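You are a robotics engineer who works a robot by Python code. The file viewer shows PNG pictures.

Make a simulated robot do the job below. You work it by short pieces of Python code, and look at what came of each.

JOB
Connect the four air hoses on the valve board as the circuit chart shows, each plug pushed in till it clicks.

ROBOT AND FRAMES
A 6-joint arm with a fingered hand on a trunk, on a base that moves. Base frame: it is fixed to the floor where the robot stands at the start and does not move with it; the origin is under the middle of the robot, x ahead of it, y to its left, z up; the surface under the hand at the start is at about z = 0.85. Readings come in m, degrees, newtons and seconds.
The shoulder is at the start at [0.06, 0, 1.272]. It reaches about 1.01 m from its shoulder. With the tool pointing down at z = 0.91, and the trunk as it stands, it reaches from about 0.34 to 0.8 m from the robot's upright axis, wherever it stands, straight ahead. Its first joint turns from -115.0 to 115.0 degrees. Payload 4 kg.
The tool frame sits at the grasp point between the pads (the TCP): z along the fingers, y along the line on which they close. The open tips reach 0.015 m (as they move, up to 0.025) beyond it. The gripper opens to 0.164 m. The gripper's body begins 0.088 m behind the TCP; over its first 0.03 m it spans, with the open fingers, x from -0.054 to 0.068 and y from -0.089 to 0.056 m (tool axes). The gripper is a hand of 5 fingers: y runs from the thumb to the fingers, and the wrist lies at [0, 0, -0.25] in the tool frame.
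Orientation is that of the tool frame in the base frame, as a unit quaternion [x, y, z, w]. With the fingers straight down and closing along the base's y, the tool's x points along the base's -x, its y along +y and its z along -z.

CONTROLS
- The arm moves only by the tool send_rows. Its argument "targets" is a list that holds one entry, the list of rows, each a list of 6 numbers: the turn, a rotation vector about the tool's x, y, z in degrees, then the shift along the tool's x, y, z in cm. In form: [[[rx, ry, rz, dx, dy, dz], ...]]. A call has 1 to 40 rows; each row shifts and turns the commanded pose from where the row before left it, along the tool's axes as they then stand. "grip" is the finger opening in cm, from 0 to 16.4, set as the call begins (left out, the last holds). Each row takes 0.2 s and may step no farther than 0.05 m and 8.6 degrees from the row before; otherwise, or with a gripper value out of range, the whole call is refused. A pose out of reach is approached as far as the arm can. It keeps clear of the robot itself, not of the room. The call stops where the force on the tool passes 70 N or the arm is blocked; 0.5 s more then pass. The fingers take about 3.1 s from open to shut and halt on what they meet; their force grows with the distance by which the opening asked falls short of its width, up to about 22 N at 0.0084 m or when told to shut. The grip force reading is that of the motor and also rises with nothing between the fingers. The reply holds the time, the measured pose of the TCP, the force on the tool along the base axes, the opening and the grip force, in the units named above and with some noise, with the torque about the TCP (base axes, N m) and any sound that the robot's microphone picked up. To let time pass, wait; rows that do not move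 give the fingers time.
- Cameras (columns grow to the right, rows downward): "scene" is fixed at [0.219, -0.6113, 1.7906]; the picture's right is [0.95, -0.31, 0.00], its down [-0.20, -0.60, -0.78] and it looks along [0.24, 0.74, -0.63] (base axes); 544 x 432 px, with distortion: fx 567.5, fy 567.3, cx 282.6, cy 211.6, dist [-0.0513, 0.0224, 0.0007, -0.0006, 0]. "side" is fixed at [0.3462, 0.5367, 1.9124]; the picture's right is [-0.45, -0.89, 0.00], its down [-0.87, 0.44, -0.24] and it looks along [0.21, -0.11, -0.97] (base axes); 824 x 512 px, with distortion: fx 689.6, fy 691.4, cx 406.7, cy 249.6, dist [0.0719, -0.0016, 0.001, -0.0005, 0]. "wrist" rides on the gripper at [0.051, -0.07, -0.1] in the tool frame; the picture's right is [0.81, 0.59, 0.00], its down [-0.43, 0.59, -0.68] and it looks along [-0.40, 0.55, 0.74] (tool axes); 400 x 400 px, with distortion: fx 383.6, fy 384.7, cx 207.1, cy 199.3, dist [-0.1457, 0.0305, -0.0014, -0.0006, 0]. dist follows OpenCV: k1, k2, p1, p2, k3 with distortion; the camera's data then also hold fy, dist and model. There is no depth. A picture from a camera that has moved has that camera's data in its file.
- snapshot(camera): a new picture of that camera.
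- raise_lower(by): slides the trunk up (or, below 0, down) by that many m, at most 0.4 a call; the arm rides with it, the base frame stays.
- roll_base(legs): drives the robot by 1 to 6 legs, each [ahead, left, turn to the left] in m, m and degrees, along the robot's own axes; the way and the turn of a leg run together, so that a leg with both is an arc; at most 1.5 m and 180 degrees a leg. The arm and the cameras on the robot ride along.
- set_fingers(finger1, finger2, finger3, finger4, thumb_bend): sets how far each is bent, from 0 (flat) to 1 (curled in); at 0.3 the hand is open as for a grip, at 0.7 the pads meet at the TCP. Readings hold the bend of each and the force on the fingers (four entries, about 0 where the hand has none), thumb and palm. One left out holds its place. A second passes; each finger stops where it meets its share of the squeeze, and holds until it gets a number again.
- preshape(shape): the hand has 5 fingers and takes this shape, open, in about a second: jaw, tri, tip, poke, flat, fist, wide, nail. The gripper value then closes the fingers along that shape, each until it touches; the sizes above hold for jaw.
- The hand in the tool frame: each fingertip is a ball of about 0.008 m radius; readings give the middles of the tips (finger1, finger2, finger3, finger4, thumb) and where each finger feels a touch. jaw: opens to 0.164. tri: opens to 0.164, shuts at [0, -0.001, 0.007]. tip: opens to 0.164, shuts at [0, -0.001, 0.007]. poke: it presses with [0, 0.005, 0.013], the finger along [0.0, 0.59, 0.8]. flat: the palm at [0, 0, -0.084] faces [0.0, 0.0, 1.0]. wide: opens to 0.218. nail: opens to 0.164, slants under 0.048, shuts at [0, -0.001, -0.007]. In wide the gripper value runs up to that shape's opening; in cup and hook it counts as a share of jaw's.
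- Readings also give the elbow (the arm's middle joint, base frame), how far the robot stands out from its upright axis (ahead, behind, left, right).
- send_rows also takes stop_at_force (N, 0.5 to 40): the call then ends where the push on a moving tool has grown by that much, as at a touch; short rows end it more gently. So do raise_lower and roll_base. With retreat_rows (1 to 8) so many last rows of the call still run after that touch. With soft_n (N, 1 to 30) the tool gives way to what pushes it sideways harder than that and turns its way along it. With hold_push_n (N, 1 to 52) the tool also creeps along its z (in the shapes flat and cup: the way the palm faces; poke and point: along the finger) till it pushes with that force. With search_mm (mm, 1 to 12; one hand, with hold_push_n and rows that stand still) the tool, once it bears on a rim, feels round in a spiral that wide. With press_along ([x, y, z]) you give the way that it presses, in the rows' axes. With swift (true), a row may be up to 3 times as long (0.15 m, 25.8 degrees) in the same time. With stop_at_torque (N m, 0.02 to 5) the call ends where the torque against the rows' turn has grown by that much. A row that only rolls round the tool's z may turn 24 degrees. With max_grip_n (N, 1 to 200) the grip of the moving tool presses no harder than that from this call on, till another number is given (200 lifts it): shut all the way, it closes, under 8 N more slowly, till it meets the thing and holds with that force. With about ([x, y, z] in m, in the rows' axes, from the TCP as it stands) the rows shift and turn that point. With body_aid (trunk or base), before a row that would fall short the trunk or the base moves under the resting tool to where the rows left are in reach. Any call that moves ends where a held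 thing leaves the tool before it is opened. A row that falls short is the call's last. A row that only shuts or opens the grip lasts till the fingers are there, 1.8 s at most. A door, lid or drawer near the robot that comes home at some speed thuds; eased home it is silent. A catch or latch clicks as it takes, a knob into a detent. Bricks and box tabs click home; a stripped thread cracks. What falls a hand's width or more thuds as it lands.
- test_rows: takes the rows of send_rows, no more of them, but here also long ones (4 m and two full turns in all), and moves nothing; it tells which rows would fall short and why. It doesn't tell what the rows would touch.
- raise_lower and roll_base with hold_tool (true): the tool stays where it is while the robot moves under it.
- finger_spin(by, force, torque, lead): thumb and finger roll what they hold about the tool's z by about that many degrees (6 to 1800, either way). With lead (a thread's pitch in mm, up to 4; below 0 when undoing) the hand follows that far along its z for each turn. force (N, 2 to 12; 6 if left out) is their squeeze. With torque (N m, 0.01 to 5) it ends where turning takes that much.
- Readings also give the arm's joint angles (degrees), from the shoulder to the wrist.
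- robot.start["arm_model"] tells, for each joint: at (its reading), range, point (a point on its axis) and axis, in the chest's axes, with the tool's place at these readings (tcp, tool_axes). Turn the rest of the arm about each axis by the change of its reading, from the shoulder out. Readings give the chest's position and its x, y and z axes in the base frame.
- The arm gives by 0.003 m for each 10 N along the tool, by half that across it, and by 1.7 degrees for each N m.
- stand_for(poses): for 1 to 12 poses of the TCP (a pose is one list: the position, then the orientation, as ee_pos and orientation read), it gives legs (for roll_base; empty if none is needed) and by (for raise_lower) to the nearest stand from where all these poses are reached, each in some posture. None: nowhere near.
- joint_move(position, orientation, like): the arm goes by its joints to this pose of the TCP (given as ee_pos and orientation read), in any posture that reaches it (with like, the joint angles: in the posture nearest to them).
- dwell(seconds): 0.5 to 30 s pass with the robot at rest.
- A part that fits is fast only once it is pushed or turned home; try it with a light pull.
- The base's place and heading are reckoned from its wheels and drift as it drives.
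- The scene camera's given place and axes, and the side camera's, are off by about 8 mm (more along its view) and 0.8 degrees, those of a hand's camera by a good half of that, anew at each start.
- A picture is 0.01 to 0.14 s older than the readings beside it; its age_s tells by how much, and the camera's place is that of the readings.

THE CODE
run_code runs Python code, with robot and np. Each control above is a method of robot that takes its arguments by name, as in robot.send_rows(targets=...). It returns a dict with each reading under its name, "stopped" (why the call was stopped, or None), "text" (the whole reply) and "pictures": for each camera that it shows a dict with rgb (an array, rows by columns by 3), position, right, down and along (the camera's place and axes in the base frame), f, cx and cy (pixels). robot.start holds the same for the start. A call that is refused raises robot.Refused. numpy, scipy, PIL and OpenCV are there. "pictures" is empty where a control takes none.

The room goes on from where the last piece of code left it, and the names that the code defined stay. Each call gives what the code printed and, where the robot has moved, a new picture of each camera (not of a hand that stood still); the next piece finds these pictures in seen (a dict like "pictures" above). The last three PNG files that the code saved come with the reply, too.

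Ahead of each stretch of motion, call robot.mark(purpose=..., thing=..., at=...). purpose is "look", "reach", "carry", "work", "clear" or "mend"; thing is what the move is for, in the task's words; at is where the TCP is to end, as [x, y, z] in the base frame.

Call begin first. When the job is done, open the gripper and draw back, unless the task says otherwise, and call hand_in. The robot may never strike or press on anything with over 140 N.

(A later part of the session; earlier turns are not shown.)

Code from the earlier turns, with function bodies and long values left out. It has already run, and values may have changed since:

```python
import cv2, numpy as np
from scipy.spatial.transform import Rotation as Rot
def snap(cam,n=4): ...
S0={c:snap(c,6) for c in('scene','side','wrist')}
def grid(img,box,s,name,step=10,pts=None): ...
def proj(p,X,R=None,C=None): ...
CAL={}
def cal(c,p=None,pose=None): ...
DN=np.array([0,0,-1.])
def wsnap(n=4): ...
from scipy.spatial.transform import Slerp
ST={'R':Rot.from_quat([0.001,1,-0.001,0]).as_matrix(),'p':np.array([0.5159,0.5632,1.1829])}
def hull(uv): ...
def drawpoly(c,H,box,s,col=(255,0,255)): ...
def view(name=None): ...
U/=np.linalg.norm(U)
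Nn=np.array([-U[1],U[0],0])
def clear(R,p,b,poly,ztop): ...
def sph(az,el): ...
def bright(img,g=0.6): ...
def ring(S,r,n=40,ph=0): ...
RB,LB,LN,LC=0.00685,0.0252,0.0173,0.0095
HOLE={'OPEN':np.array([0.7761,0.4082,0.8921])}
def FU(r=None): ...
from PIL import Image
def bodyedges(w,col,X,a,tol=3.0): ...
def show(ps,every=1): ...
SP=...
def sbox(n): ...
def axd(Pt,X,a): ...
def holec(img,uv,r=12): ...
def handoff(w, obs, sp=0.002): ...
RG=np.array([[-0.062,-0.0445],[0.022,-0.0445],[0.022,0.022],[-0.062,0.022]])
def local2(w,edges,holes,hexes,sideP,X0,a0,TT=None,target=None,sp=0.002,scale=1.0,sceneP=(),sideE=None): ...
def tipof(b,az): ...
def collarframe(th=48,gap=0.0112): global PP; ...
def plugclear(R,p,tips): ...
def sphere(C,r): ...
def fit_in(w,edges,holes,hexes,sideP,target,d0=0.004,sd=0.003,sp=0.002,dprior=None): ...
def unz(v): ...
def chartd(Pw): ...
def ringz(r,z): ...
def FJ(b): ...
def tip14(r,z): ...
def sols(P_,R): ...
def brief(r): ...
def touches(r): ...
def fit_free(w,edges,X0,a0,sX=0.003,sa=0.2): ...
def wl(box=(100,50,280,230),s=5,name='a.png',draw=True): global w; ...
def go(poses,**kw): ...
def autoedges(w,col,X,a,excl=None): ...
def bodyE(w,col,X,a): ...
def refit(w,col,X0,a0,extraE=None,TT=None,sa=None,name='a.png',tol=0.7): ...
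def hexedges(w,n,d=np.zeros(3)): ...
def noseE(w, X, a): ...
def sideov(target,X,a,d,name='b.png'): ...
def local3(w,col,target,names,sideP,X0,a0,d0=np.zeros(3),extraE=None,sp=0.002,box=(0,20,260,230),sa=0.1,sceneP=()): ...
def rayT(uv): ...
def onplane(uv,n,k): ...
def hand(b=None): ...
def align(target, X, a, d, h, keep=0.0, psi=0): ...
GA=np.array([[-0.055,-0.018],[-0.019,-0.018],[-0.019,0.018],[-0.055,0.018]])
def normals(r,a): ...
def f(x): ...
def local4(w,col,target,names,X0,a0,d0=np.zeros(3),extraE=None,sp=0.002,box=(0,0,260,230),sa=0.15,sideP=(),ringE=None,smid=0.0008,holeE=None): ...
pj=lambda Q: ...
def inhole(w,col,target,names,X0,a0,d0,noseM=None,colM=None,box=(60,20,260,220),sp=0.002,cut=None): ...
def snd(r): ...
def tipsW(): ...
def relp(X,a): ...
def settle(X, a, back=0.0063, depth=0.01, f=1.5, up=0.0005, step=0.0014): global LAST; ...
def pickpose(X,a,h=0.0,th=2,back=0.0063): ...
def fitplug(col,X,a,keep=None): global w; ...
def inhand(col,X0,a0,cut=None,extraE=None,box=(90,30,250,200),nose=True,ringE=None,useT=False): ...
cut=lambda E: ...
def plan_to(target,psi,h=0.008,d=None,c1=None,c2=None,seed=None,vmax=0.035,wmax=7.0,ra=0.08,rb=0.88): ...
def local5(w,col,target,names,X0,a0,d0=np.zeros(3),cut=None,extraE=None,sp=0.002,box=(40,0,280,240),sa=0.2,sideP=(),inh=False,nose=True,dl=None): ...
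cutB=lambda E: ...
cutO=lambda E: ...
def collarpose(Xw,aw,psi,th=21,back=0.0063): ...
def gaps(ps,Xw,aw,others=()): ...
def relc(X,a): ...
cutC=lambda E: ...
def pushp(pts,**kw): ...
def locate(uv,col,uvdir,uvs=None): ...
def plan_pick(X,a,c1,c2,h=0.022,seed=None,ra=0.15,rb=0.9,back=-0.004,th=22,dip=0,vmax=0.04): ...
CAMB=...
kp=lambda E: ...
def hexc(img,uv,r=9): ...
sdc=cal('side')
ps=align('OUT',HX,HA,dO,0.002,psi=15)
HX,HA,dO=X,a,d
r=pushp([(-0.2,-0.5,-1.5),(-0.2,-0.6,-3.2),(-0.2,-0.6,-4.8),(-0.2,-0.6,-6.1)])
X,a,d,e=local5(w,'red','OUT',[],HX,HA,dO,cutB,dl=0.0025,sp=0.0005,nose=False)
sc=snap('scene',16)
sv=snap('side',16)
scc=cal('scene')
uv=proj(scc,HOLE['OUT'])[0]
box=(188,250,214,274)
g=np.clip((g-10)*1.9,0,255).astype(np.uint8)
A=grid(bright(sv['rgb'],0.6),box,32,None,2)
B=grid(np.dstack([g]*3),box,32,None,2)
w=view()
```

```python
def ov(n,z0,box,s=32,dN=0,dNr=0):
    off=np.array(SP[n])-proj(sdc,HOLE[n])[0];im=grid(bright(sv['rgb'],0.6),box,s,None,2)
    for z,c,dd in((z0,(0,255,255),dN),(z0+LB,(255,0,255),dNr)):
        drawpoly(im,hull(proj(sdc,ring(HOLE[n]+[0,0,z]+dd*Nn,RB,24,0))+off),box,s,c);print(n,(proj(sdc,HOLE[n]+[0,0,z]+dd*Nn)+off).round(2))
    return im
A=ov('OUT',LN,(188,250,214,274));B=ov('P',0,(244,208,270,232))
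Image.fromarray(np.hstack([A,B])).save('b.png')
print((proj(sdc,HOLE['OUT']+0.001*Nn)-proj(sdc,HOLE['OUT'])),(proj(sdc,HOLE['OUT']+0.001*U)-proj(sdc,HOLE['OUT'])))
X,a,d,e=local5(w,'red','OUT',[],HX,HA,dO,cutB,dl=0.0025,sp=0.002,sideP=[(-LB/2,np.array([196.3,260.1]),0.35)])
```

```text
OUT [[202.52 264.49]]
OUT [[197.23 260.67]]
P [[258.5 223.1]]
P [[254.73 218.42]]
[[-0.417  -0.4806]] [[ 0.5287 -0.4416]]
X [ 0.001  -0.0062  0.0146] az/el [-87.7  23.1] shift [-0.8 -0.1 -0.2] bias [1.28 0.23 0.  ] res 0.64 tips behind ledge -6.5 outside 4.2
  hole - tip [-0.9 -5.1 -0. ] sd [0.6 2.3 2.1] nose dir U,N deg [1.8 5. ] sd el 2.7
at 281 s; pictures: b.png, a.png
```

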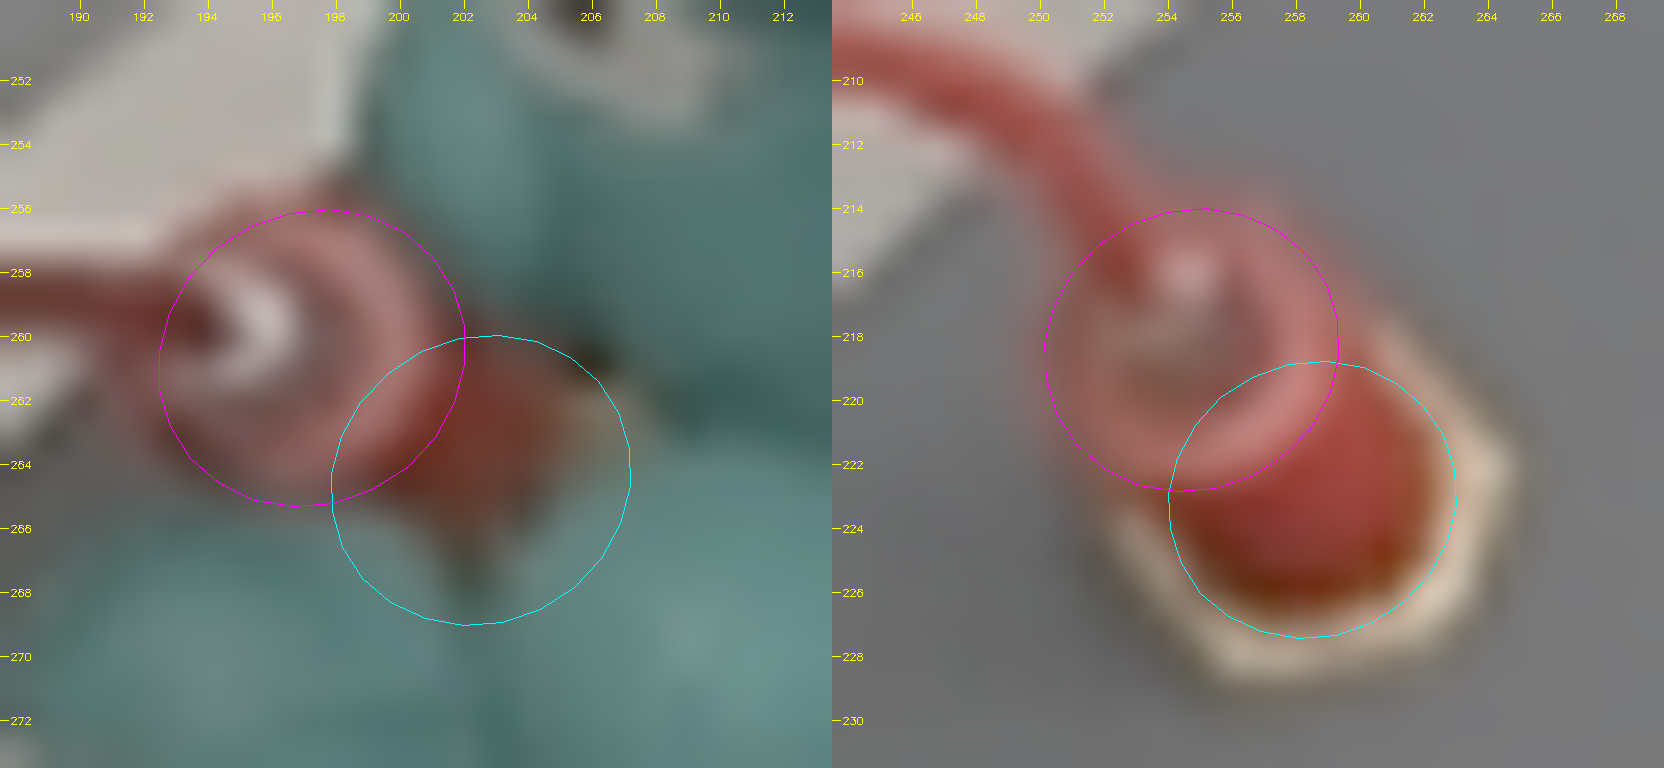

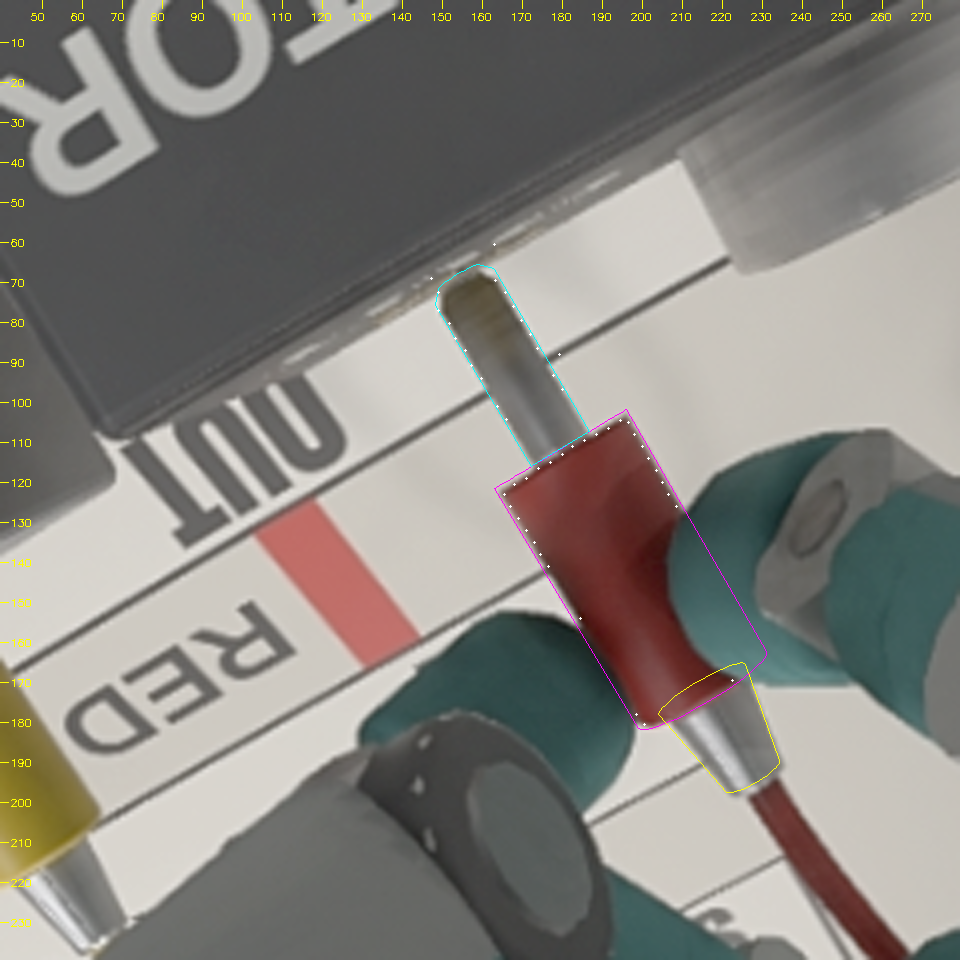

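```python
cam=ST['p']+ST['R']@CAL['Cm'];ray=HOLE['OUT']-cam;ray[2]=0;ray/=np.linalg.norm(ray);print(unz(ray*1e-3))
rearT=HX-HA*LB/2;rearW=ST['p']+ST['R']@rearT
ax=np.cross(ray,[0,0,1.])   # turning about this by a negative angle brings the nose back
Rc=Rot.from_rotvec(-np.radians(3.8)*ax).as_matrix();print('nose shift',unz((Rc@DN-DN)*(LB+LN)))
R1=Rc@ST['R'];p1=rearW+[0,0,0.0055]-0.0007*ray-R1@rearT
sl=Slerp([0,1],Rot.from_matrix(np.array([ST['R'],R1])))
ps=[]
for k,z in ((0,0.003),(0.3,0.0055),(0.75,0.006),(1,0.0055)):
    R=sl(k).as_matrix();ps.append((R,rearW+[0,0,z]-0.0007*ray*k-R@rearT))
ps+=[ps[-1]]
print(clear(*ps[-1],0.7,GA,0.905),clear(*ps[-1],0.7,RG,0.892),(ps[-1][1]+CAMB@ps[-1][0].T)[:,2].min())
robot.mark(purpose='mend',thing='second red plug over OUT',at=ps[-1][1].tolist())
r=go(ps);normals(r,HA)
w=view();sv=snap('side',12)
def ov2(n,h,s=32):
    u,v=SP[n];box=(int(u)-18,int(v)-17,int(u)+8,int(v)+7);Image.fromarray(ov(n,LN+h,box,s)).save('b.png')
ov2('OUT',0.0018)
grid(bright(w['rgb'],0.6),(110,30,240,190),6,'a.png',10);
```

```text
[0.1 1.  0. ]
nose shift [-0.2 -2.8  0.1]
{'f1': 17.2, 'f2': 60.4, 'f3': 71.5, 'f4': 34.2, 'th': 46.0} {'f1': 29.6, 'f2': 70.2, 'f3': 72.4, 'f4': 32.8, 'th': 30.2} 0.8912927339349848
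{'t': 281.7, 'ee_pos': [0.6741, 0.7193, 0.9394], 'ft_force': [-0.8, -0.1, -0.7], 'ft_torque': [-0.03, -0.01, -0.01], 'grasp_force': 2.6, 'finger forces': [2.8, 0.1, 0.1, 2.8, 0.0, 0.0], 'joint angles': [-45.2, 63.2, 0.0, 94.9, 17.0, -46.7, -11.0]}
  bend [0.67, 0.76, 0.75, 0.66, 1.0] tips [0.0118, -0.0028, 0.0075] [-0.0119, -0.0032, 0.009] [('touch', [[0.0055, -0.0027, 0.01], None, None, [-0.0064, -0.0026, 0.0107], None])]
read-cmd mm [-0.2 -0.1  0.8] deg [ 0.02 -0.15 -0.01]
  f1 force 2.8 touch-tip (a,b,c) mm [0.2 2.6 6.3]
  f4 force 2.8 touch-tip (a,b,c) mm [ 0.4  1.7 -5.5]
OUT [[202.15 264.22]]
OUT [[196.84 260.39]]
at 282 s; pictures: scene, wrist, side, b.png, a.png
```

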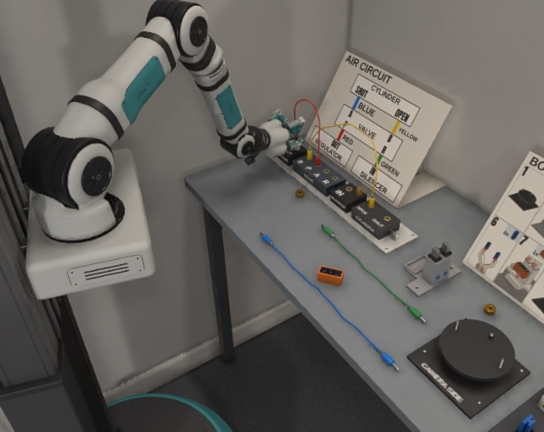

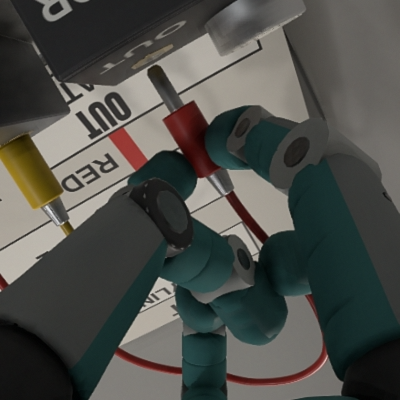

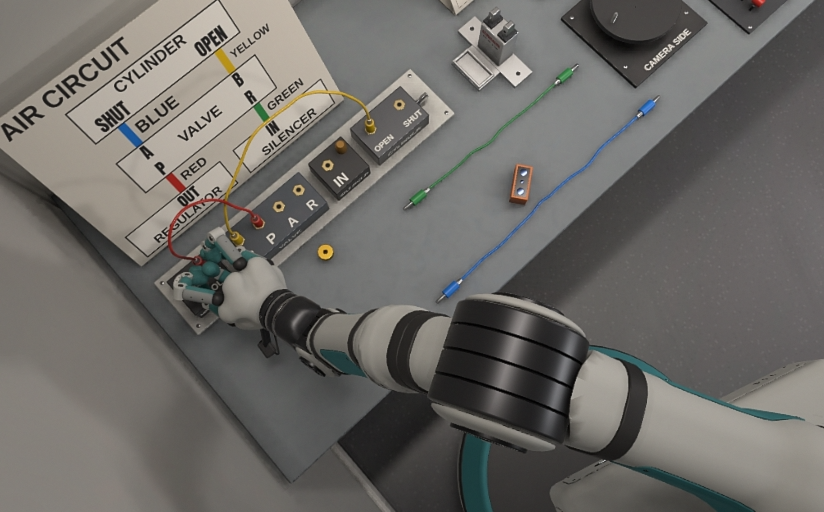

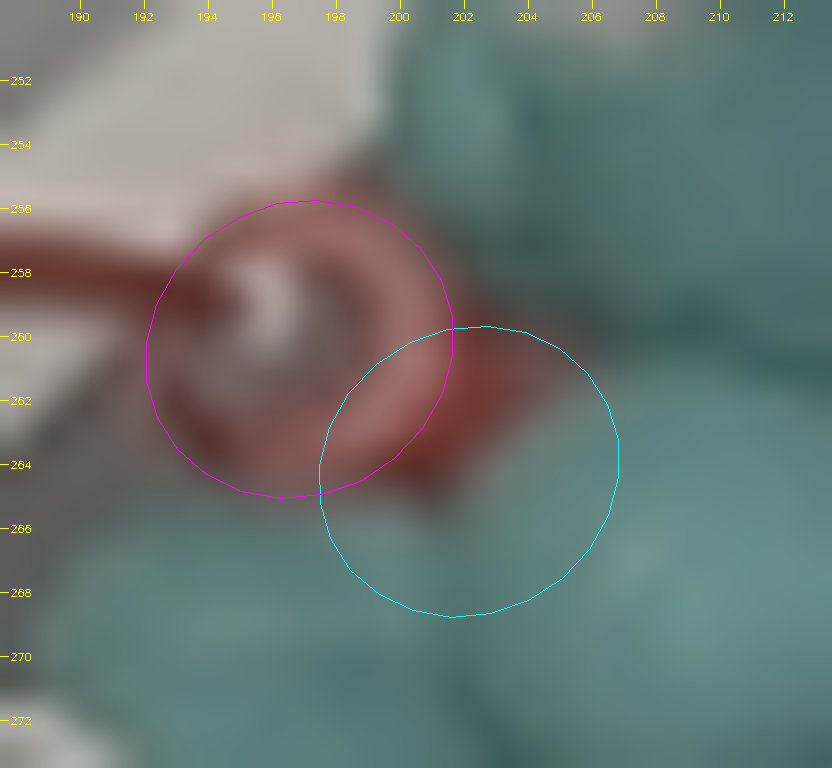

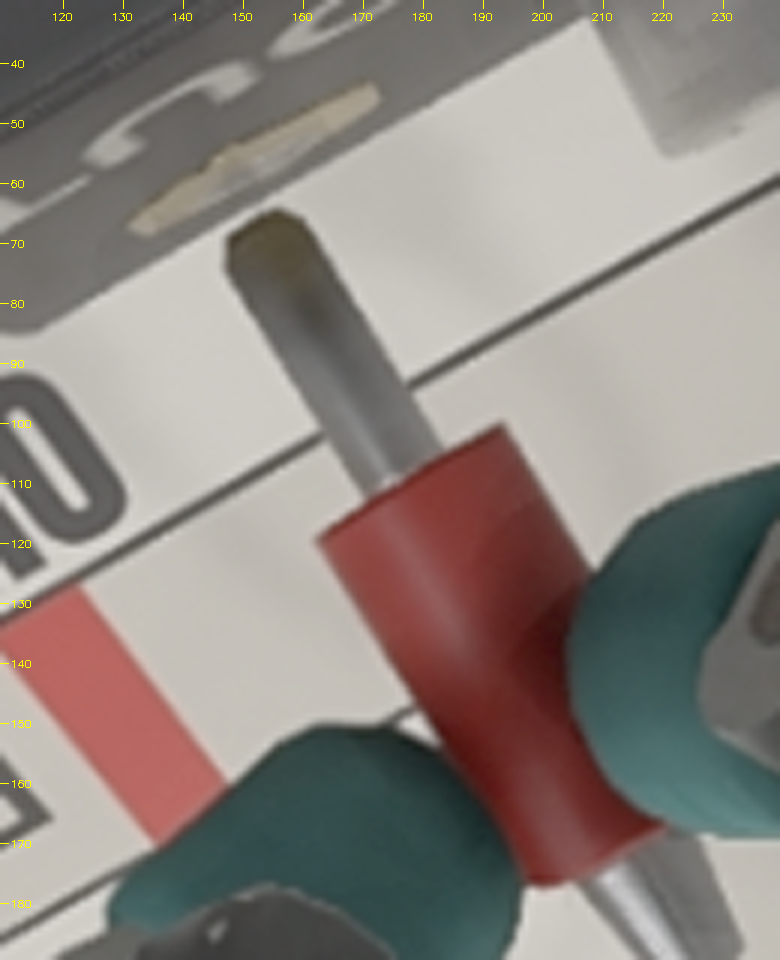

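```python
a0=sph(np.radians(-83),np.radians(21.5))
for nose in (True,False):
    X,a,d,e=local5(w,'red','OUT',['OUT'],HX,a0,dO,cutB,dl=0.0017,sp=0.002,nose=nose,sideP=[(-LB/2,np.array([197.0,259.9]),0.3)])
X,a,d,e=local5(w,'red','OUT',['OUT'],HX,a0,dO,cutB,dl=0.0017,sp=0.002,sa=0.01,sideP=[(-LB/2,np.array([197.0,259.9]),0.3)])
```

```text
X [ 0.0021 -0.0094  0.0114] az/el [-83.8  21.1] shift [-1.1 -3.1  1.8] bias [ 2.09 -0.55 -0.23] res 0.64 tips behind ledge -5.3 outside 0.6
  hole - tip [ 0.2  0.9 -1.7] sd [0.3 1.  0.2] nose dir U,N deg [-1.4 -1.5] sd el 1.1
X [ 0.0005 -0.007   0.0157] az/el [-86.2  18.4] shift [-1.8  2.9  1.1] bias [ 1.2   0.3  -0.33] res 0.32 tips behind ledge -6.4 outside 5.8
  hole - tip [-1.9  2.8 -3.2] sd [0.4 1.1 0.3] nose dir U,N deg [ 1.5 -3.6] sd el 1.3
X [ 0.0021 -0.0094  0.0114] az/el [-83.6  21.3] shift [-1.1 -3.1  1.8] bias [ 2.08 -0.56 -0.23] res 0.65 tips behind ledge -5.3 outside 0.6
  hole - tip [ 0.3  0.8 -1.7] sd [0.3 0.6 0.2] nose dir U,N deg [-1.6 -1.4] sd el 0.5
at 282 s; pictures: a.png
```

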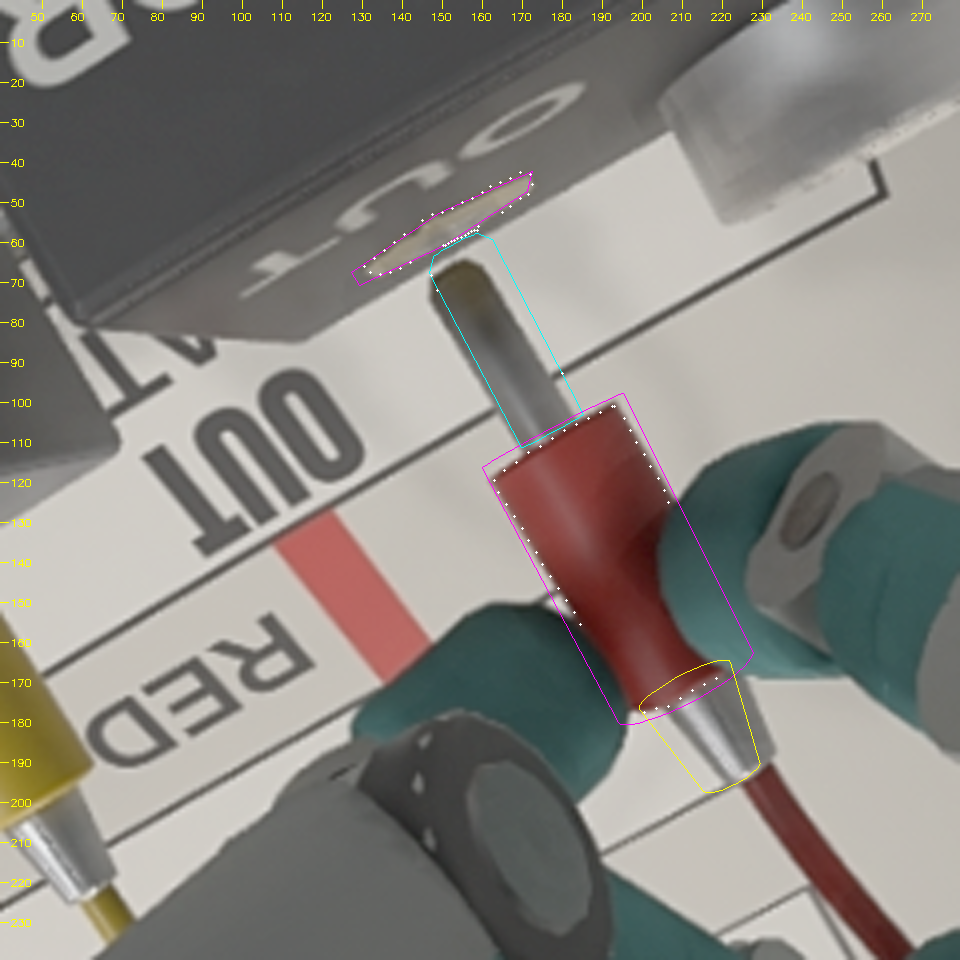

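```python
sP=[(-LB/2,np.array([197.0,259.9]),0.3)]
X,a,d,e=local5(w,'red','OUT',['OUT'],HX,a0,dO,cutB,dl=0.0017,sp=0.002,nose=False,sideP=sP)
X,a,d,e=local5(w,'red','OUT',['OUT'],X,a,dO,cutB,dl=0.0017,sp=0.002,sideP=sP)
a1=sph(np.arctan2(a[1],a[0])-np.radians(1),np.radians(21.5))
X,a,d,e=local5(w,'red','OUT',['OUT'],X,a1,dO,cutB,dl=0.0017,sp=0.002,sa=0.01,sideP=sP)
```

```text
X [ 0.0005 -0.007   0.0157] az/el [-86.2  18.4] shift [-1.8  2.9  1.1] bias [ 1.2   0.3  -0.33] res 0.32 tips behind ledge -6.4 outside 5.8
  hole - tip [-1.9  2.8 -3.2] sd [0.4 1.1 0.3] nose dir U,N deg [ 1.5 -3.6] sd el 1.3
X [ 0.0005 -0.0069  0.016 ] az/el [-86.8  19.1] shift [-1.8  3.   1. ] bias [ 1.07  0.52 -0.33] res 0.33 tips behind ledge -6.3 outside 6.0
  hole - tip [-2.1  2.2 -3.2] sd [0.2 1.  0.2] nose dir U,N deg [ 1.8 -2.7] sd el 1.1
X [ 0.0005 -0.007   0.016 ] az/el [-87.6  21. ] shift [-1.8  2.5  1.1] bias [ 0.88  0.5  -0.32] res 0.39 tips behind ledge -6.1 outside 5.8
  hole - tip [-2.2  0.7 -3.1] sd [0.2 0.6 0.1] nose dir U,N deg [ 2.  -0.7] sd el 0.5
at 282 s; pictures: a.png
```

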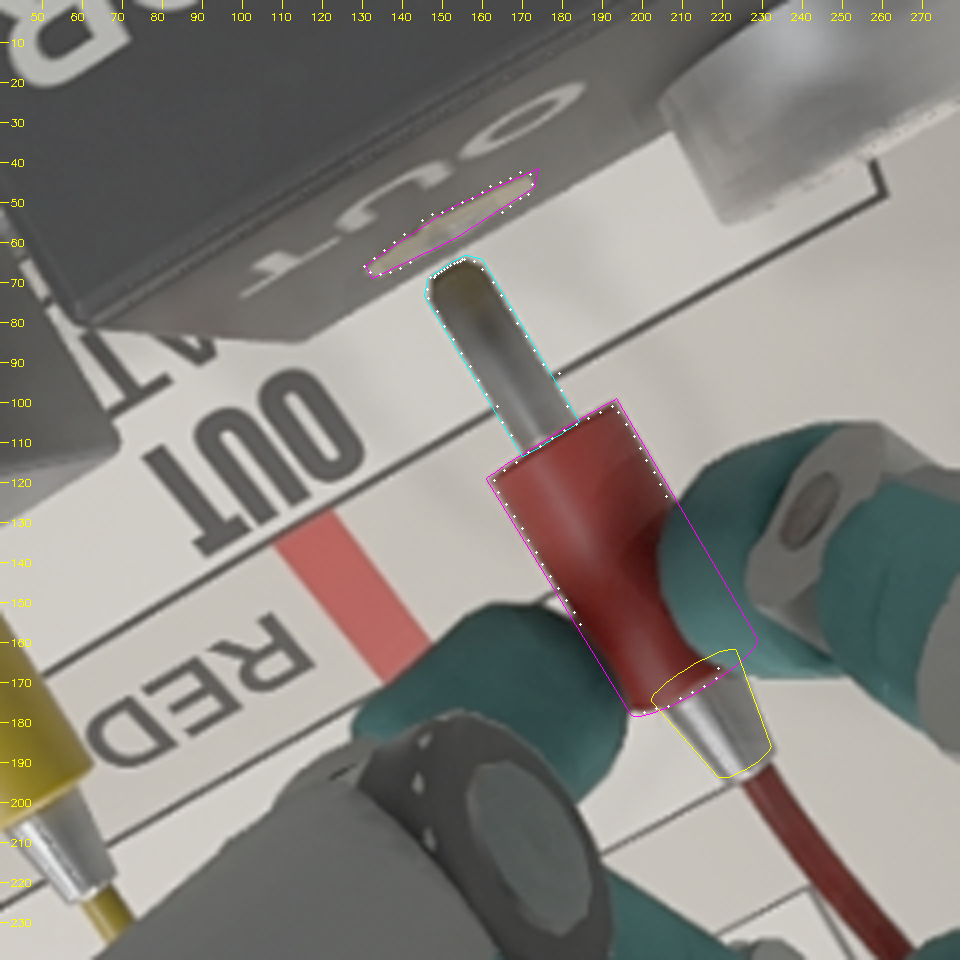

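```python
HX,HA,dO=X,a,d
robot.mark(purpose='work',thing='second red plug into OUT',at=(ST['p']+[0,0,-0.0055]).tolist())
r=pushp([(-1.3,0.2,-0.5),(-2.2,0.3,-1.4),(-2.2,0.3,-2.8),(-2.2,0.3,-4.2),(-2.2,0.3,-5.5)])
w=view();sv=snap('side',8);ov2('OUT',-0.0024)
grid(bright(w['rgb'],0.6),(110,30,240,190),6,'a.png',10);
```

```text
{'t': 283.2, 'ee_pos': [0.6737, 0.7222, 0.935], 'ft_force': [0.9, -1.3, 1.9], 'mean force': [-0.37, 0.38, 2.4], 'ft_torque': [0.0, -0.02, 0.03], 'grasp_force': 3.0, 'finger forces': [2.4, 0.0, 0.0, 2.6, 0.1, 0.0], 'joint angles': [-45.4, 64.2, 0.0, 93.8, 17.3, -46.7, -11.2]}
  bend [0.67, 0.76, 0.75, 0.67, 1.0] tips [0.012, -0.0027, 0.0084] [-0.0122, -0.0016, 0.0088] [('touch', [[0.0061, -0.0011, 0.0102], None, None, [-0.006, -0.0013, 0.0113], None])]
read-cmd mm [-0.3  0.6  1.9] deg [ 0.16 -0.23 -0.02]
F (U,N,z) [-0.5 -0.2  2.4] []
  f1 force 2.4 touch-tip (a,b,c) mm [-1.1  2.3  5.8]
  f4 force 2.6 touch-tip (a,b,c) mm [ 0.9  2.3 -6.2]
OUT [[203.01 264.84]]
OUT [[197.75 261.04]]
at 283 s; pictures: scene, wrist, side, b.png, a.png
```

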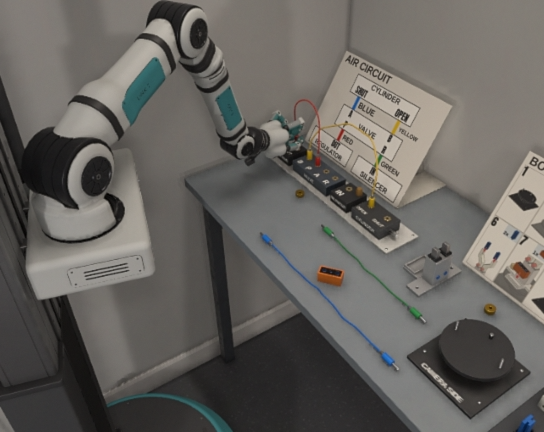

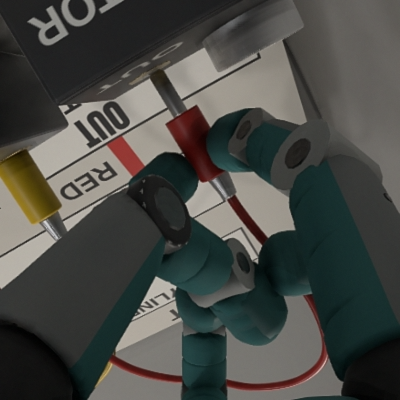

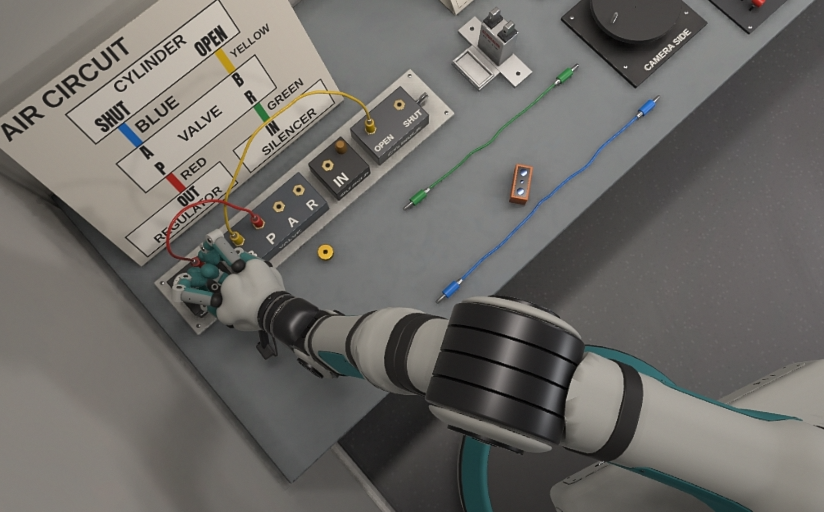

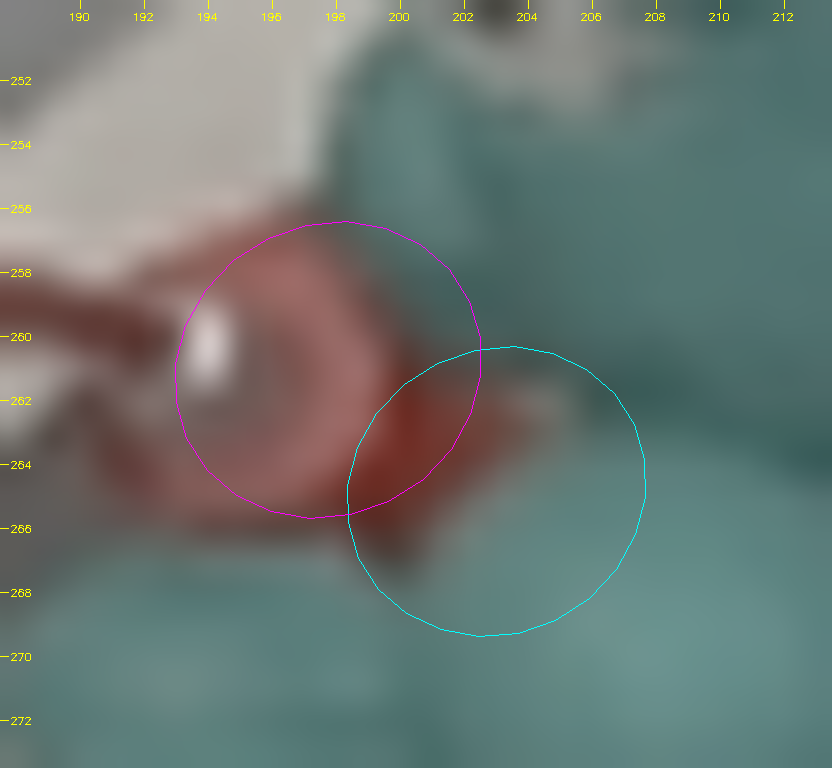

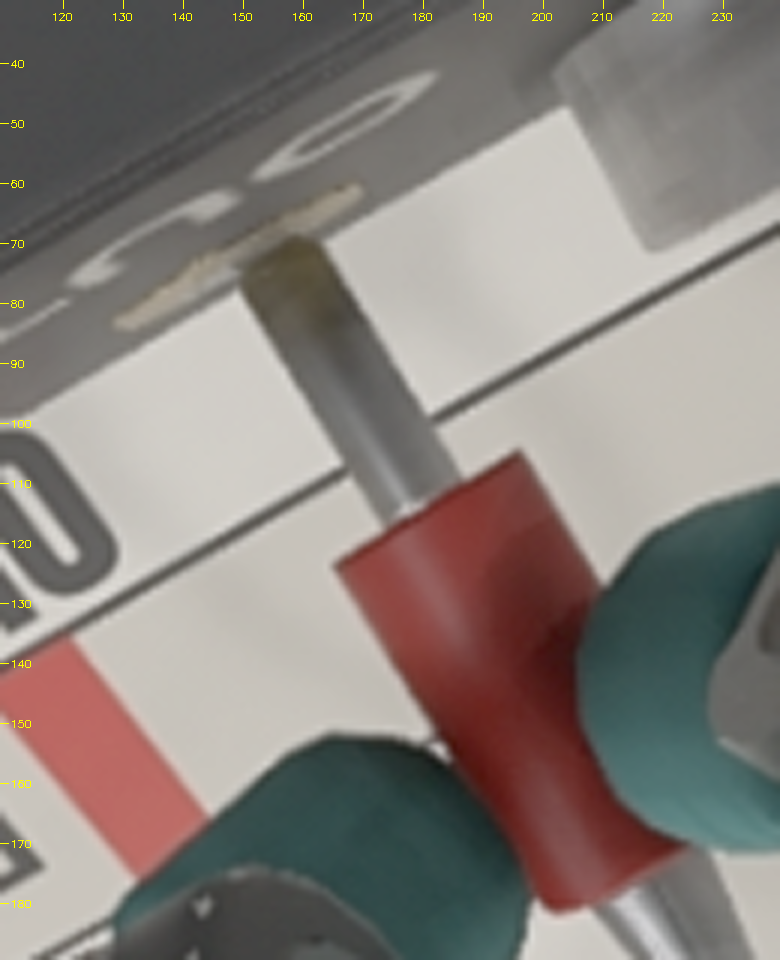

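```python
w=wsnap(16);w['est']=(ST['R'].copy(),ST['p'].copy());w['cmd']=(ST['R'].copy(),ST['p'].copy())
grid(np.clip((w['rgb'].astype(float)-30)*2.6,0,255).astype(np.uint8),(122,52,178,92),24,'c.png',4);
sP=[(-LB/2,np.array([195.0,261.2]),0.3)]
X,a,d,e=local5(w,'red','OUT',[],HX+[0,0.002,0],HA,dO,cutB,dl=0.0017,sp=0.002,nose=False,sideP=sP)
```

```text
X [ 0.0005 -0.0051  0.0152] az/el [-87.3  20.4] shift [-0.7  1.3  0.5] bias [1.01 0.3  0.  ] res 0.21 tips behind ledge -7.5 outside 5.2
  hole - tip [ 1.3 -0.4 -0.1] sd [0.6 1.2 1.9] nose dir U,N deg [ 1.9 -1.4] sd el 1.2
at 283 s; pictures: c.png, a.png
```

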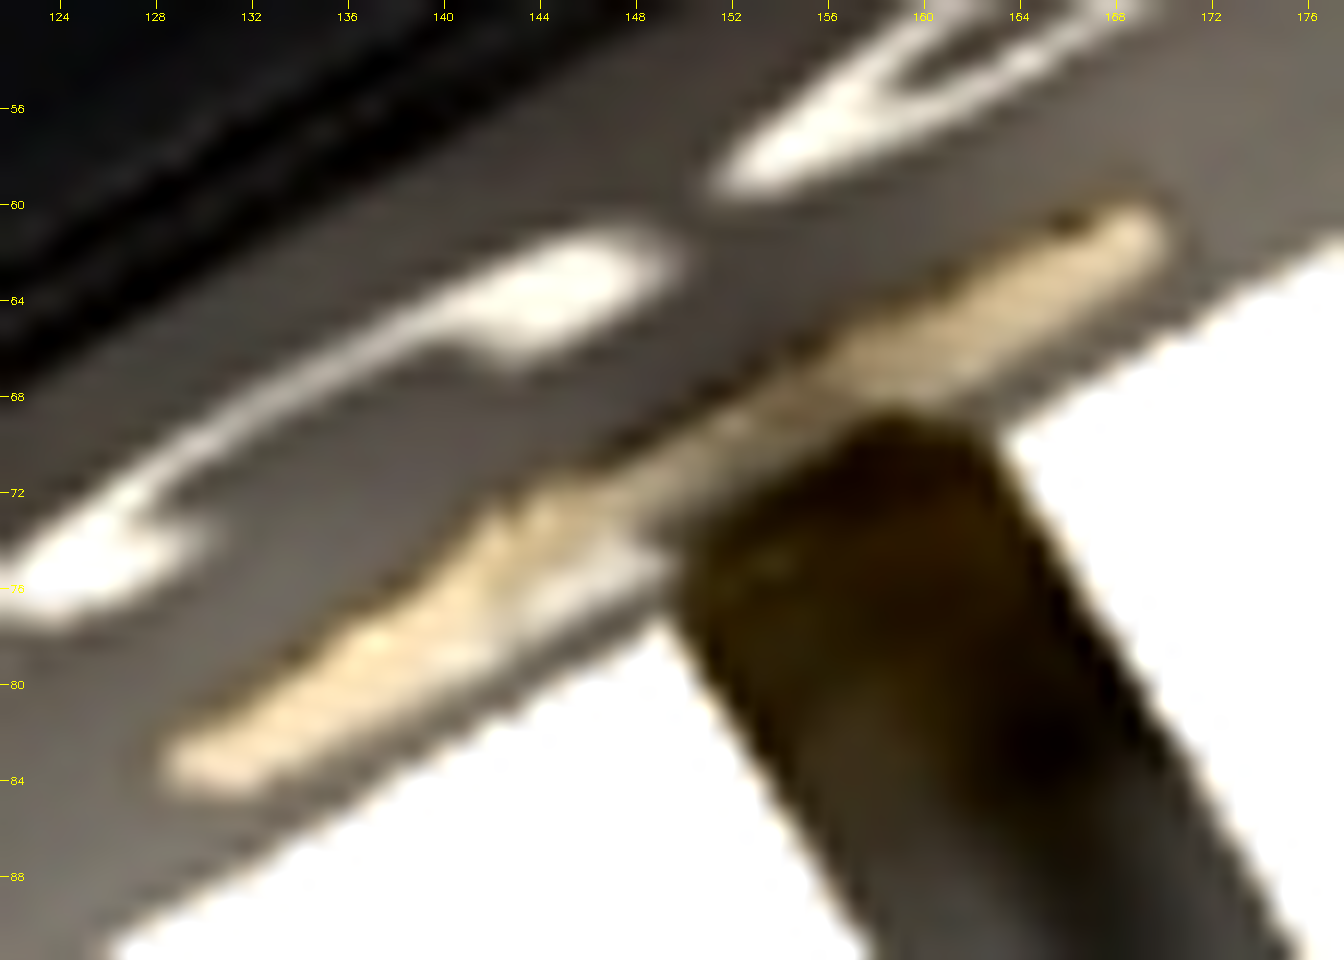

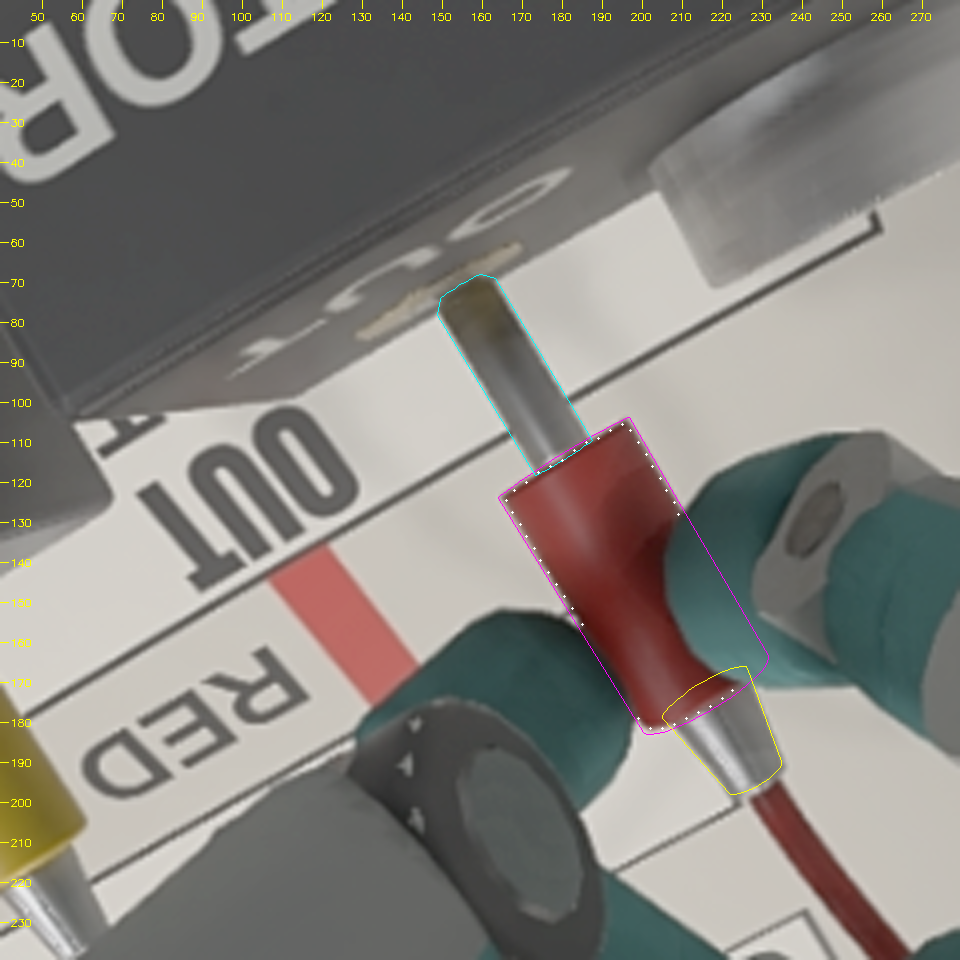

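```python
robot.mark(purpose='mend',thing='second red plug into OUT',at=(ST['p']+0.0018*U).tolist())
r=pushp([(0.3,-0.2,1.2),(0.9,-0.5,1.6),(1.4,-0.7,1.6),(1.8,-0.8,1.2),(1.8,-0.8,0.4)])
w=view();sv=snap('side',8);ov2('OUT',-0.002)
grid(np.clip((w['rgb'].astype(float)-30)*2.0,0,255).astype(np.uint8),(112,42,202,132),12,'a.png',4);
```

```text
{'t': 284.1, 'stopped': 'stopped in row 3: the held thing left the tool; the commanded pose is now the measured one', 'ee_pos': [0.6743, 0.7215, 0.9347], 'ft_force': [-0.4, -0.2, -0.1], 'ft_torque': [-0.03, 0.0, 0.0], 'grasp_force': 0.1, 'finger forces': [0.1, 0.1, 0.1, 0.0, 0.0, 0.0], 'joint angles': [-45.4, 64.0, 0.0, 94.1, 17.3, -46.7, -11.1]}
  bend [0.7, 0.76, 0.75, 0.69, 1.0] tips [0.0083, -0.0025, 0.0061] [-0.0081, -0.0027, 0.0072] []
read-cmd mm [0.4 0.1 1. ] deg [ 0.06 -0.07  0.05]
F (U,N,z) [ 0.1 -0.4 -0.1] ['stopped in row 3: the held thing left the tool; the commanded pose is now the measured one']
OUT [[202.93 264.78]]
OUT [[197.66 260.98]]
at 285 s; pictures: scene, wrist, side, b.png, a.png
```

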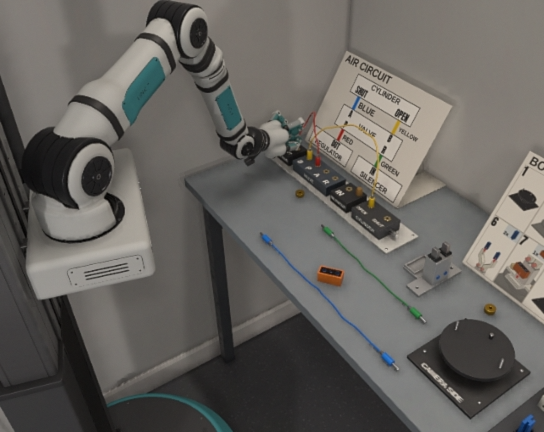

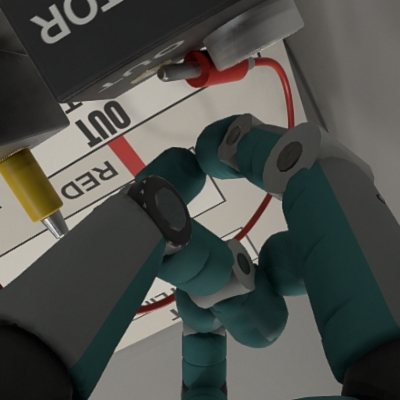

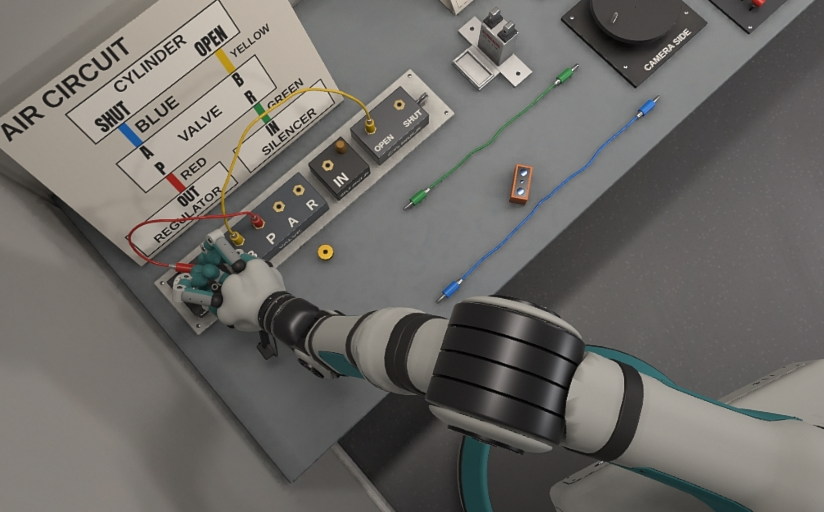

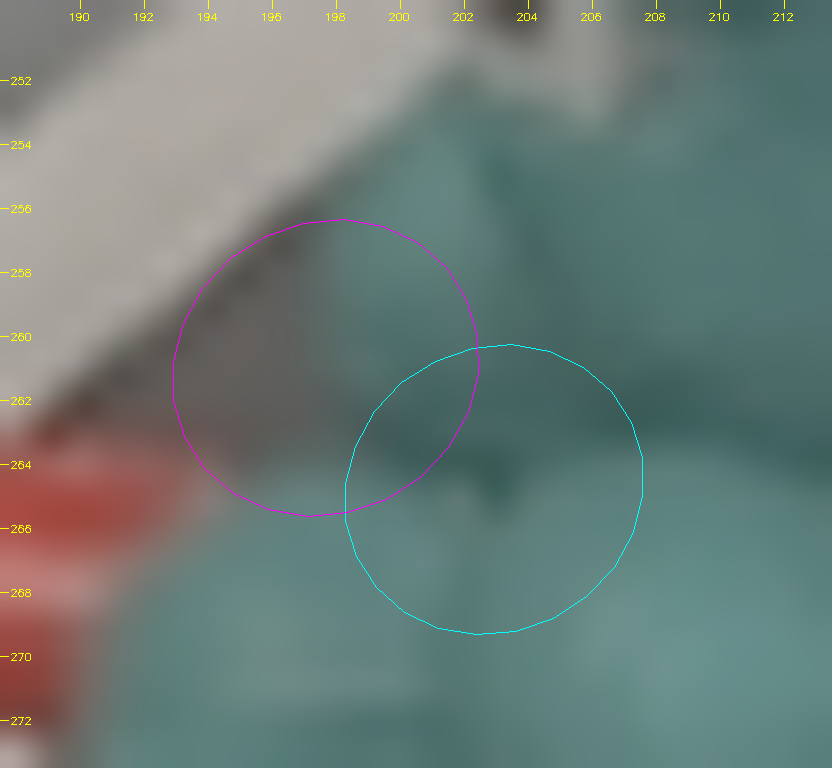

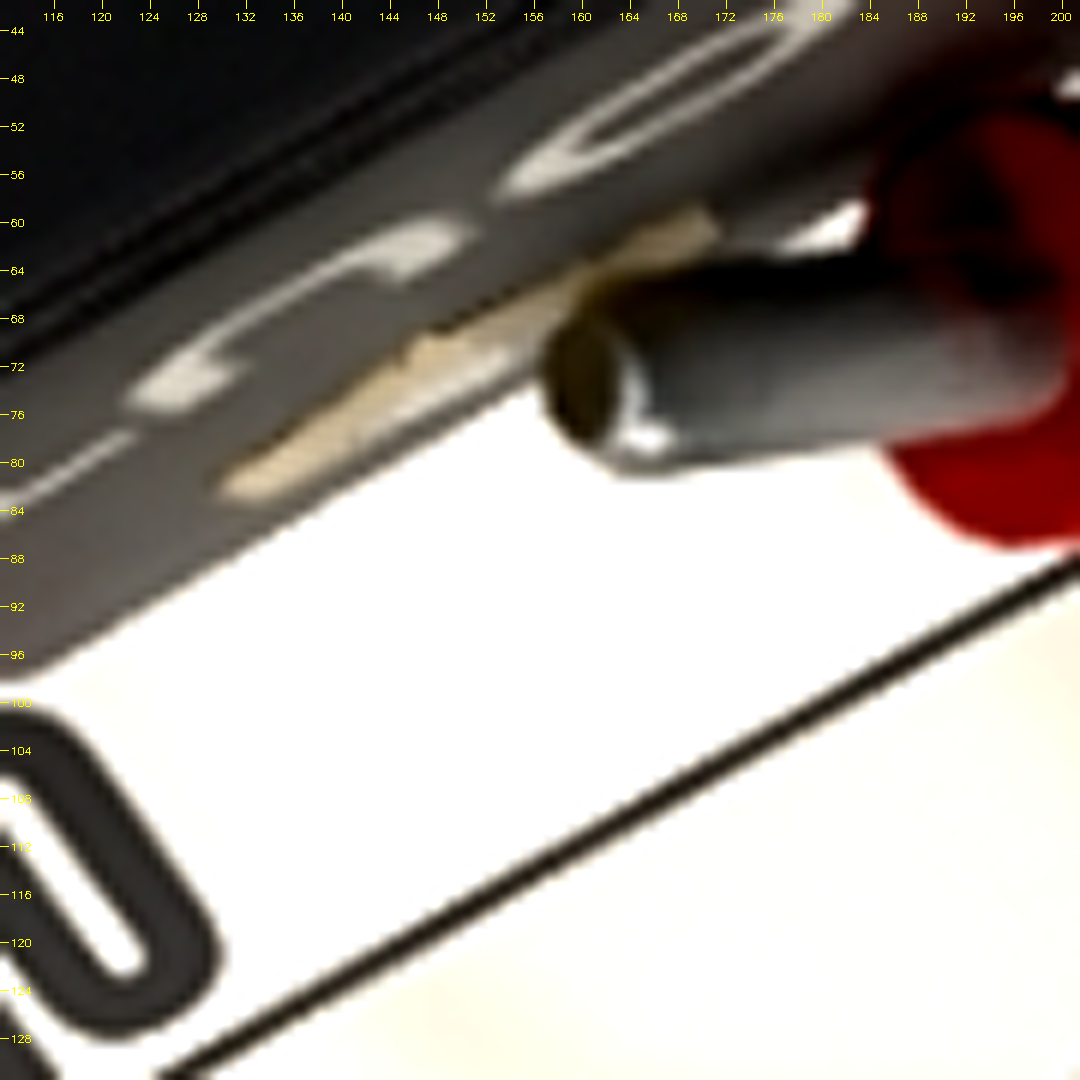

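```python
w=view();sv=snap('side',8);sc=snap('scene',8)
grid(bright(w['rgb'],0.6),(120,0,320,160),6,'a.png',10);
grid(bright(sv['rgb'],0.7),(110,190,280,340),7,'b.png',10);
grid(bright(sc['rgb'],0.7),(250,90,350,190),9,'c.png',10);
```

```text
at 285 s; pictures: a.png, b.png, c.png
```

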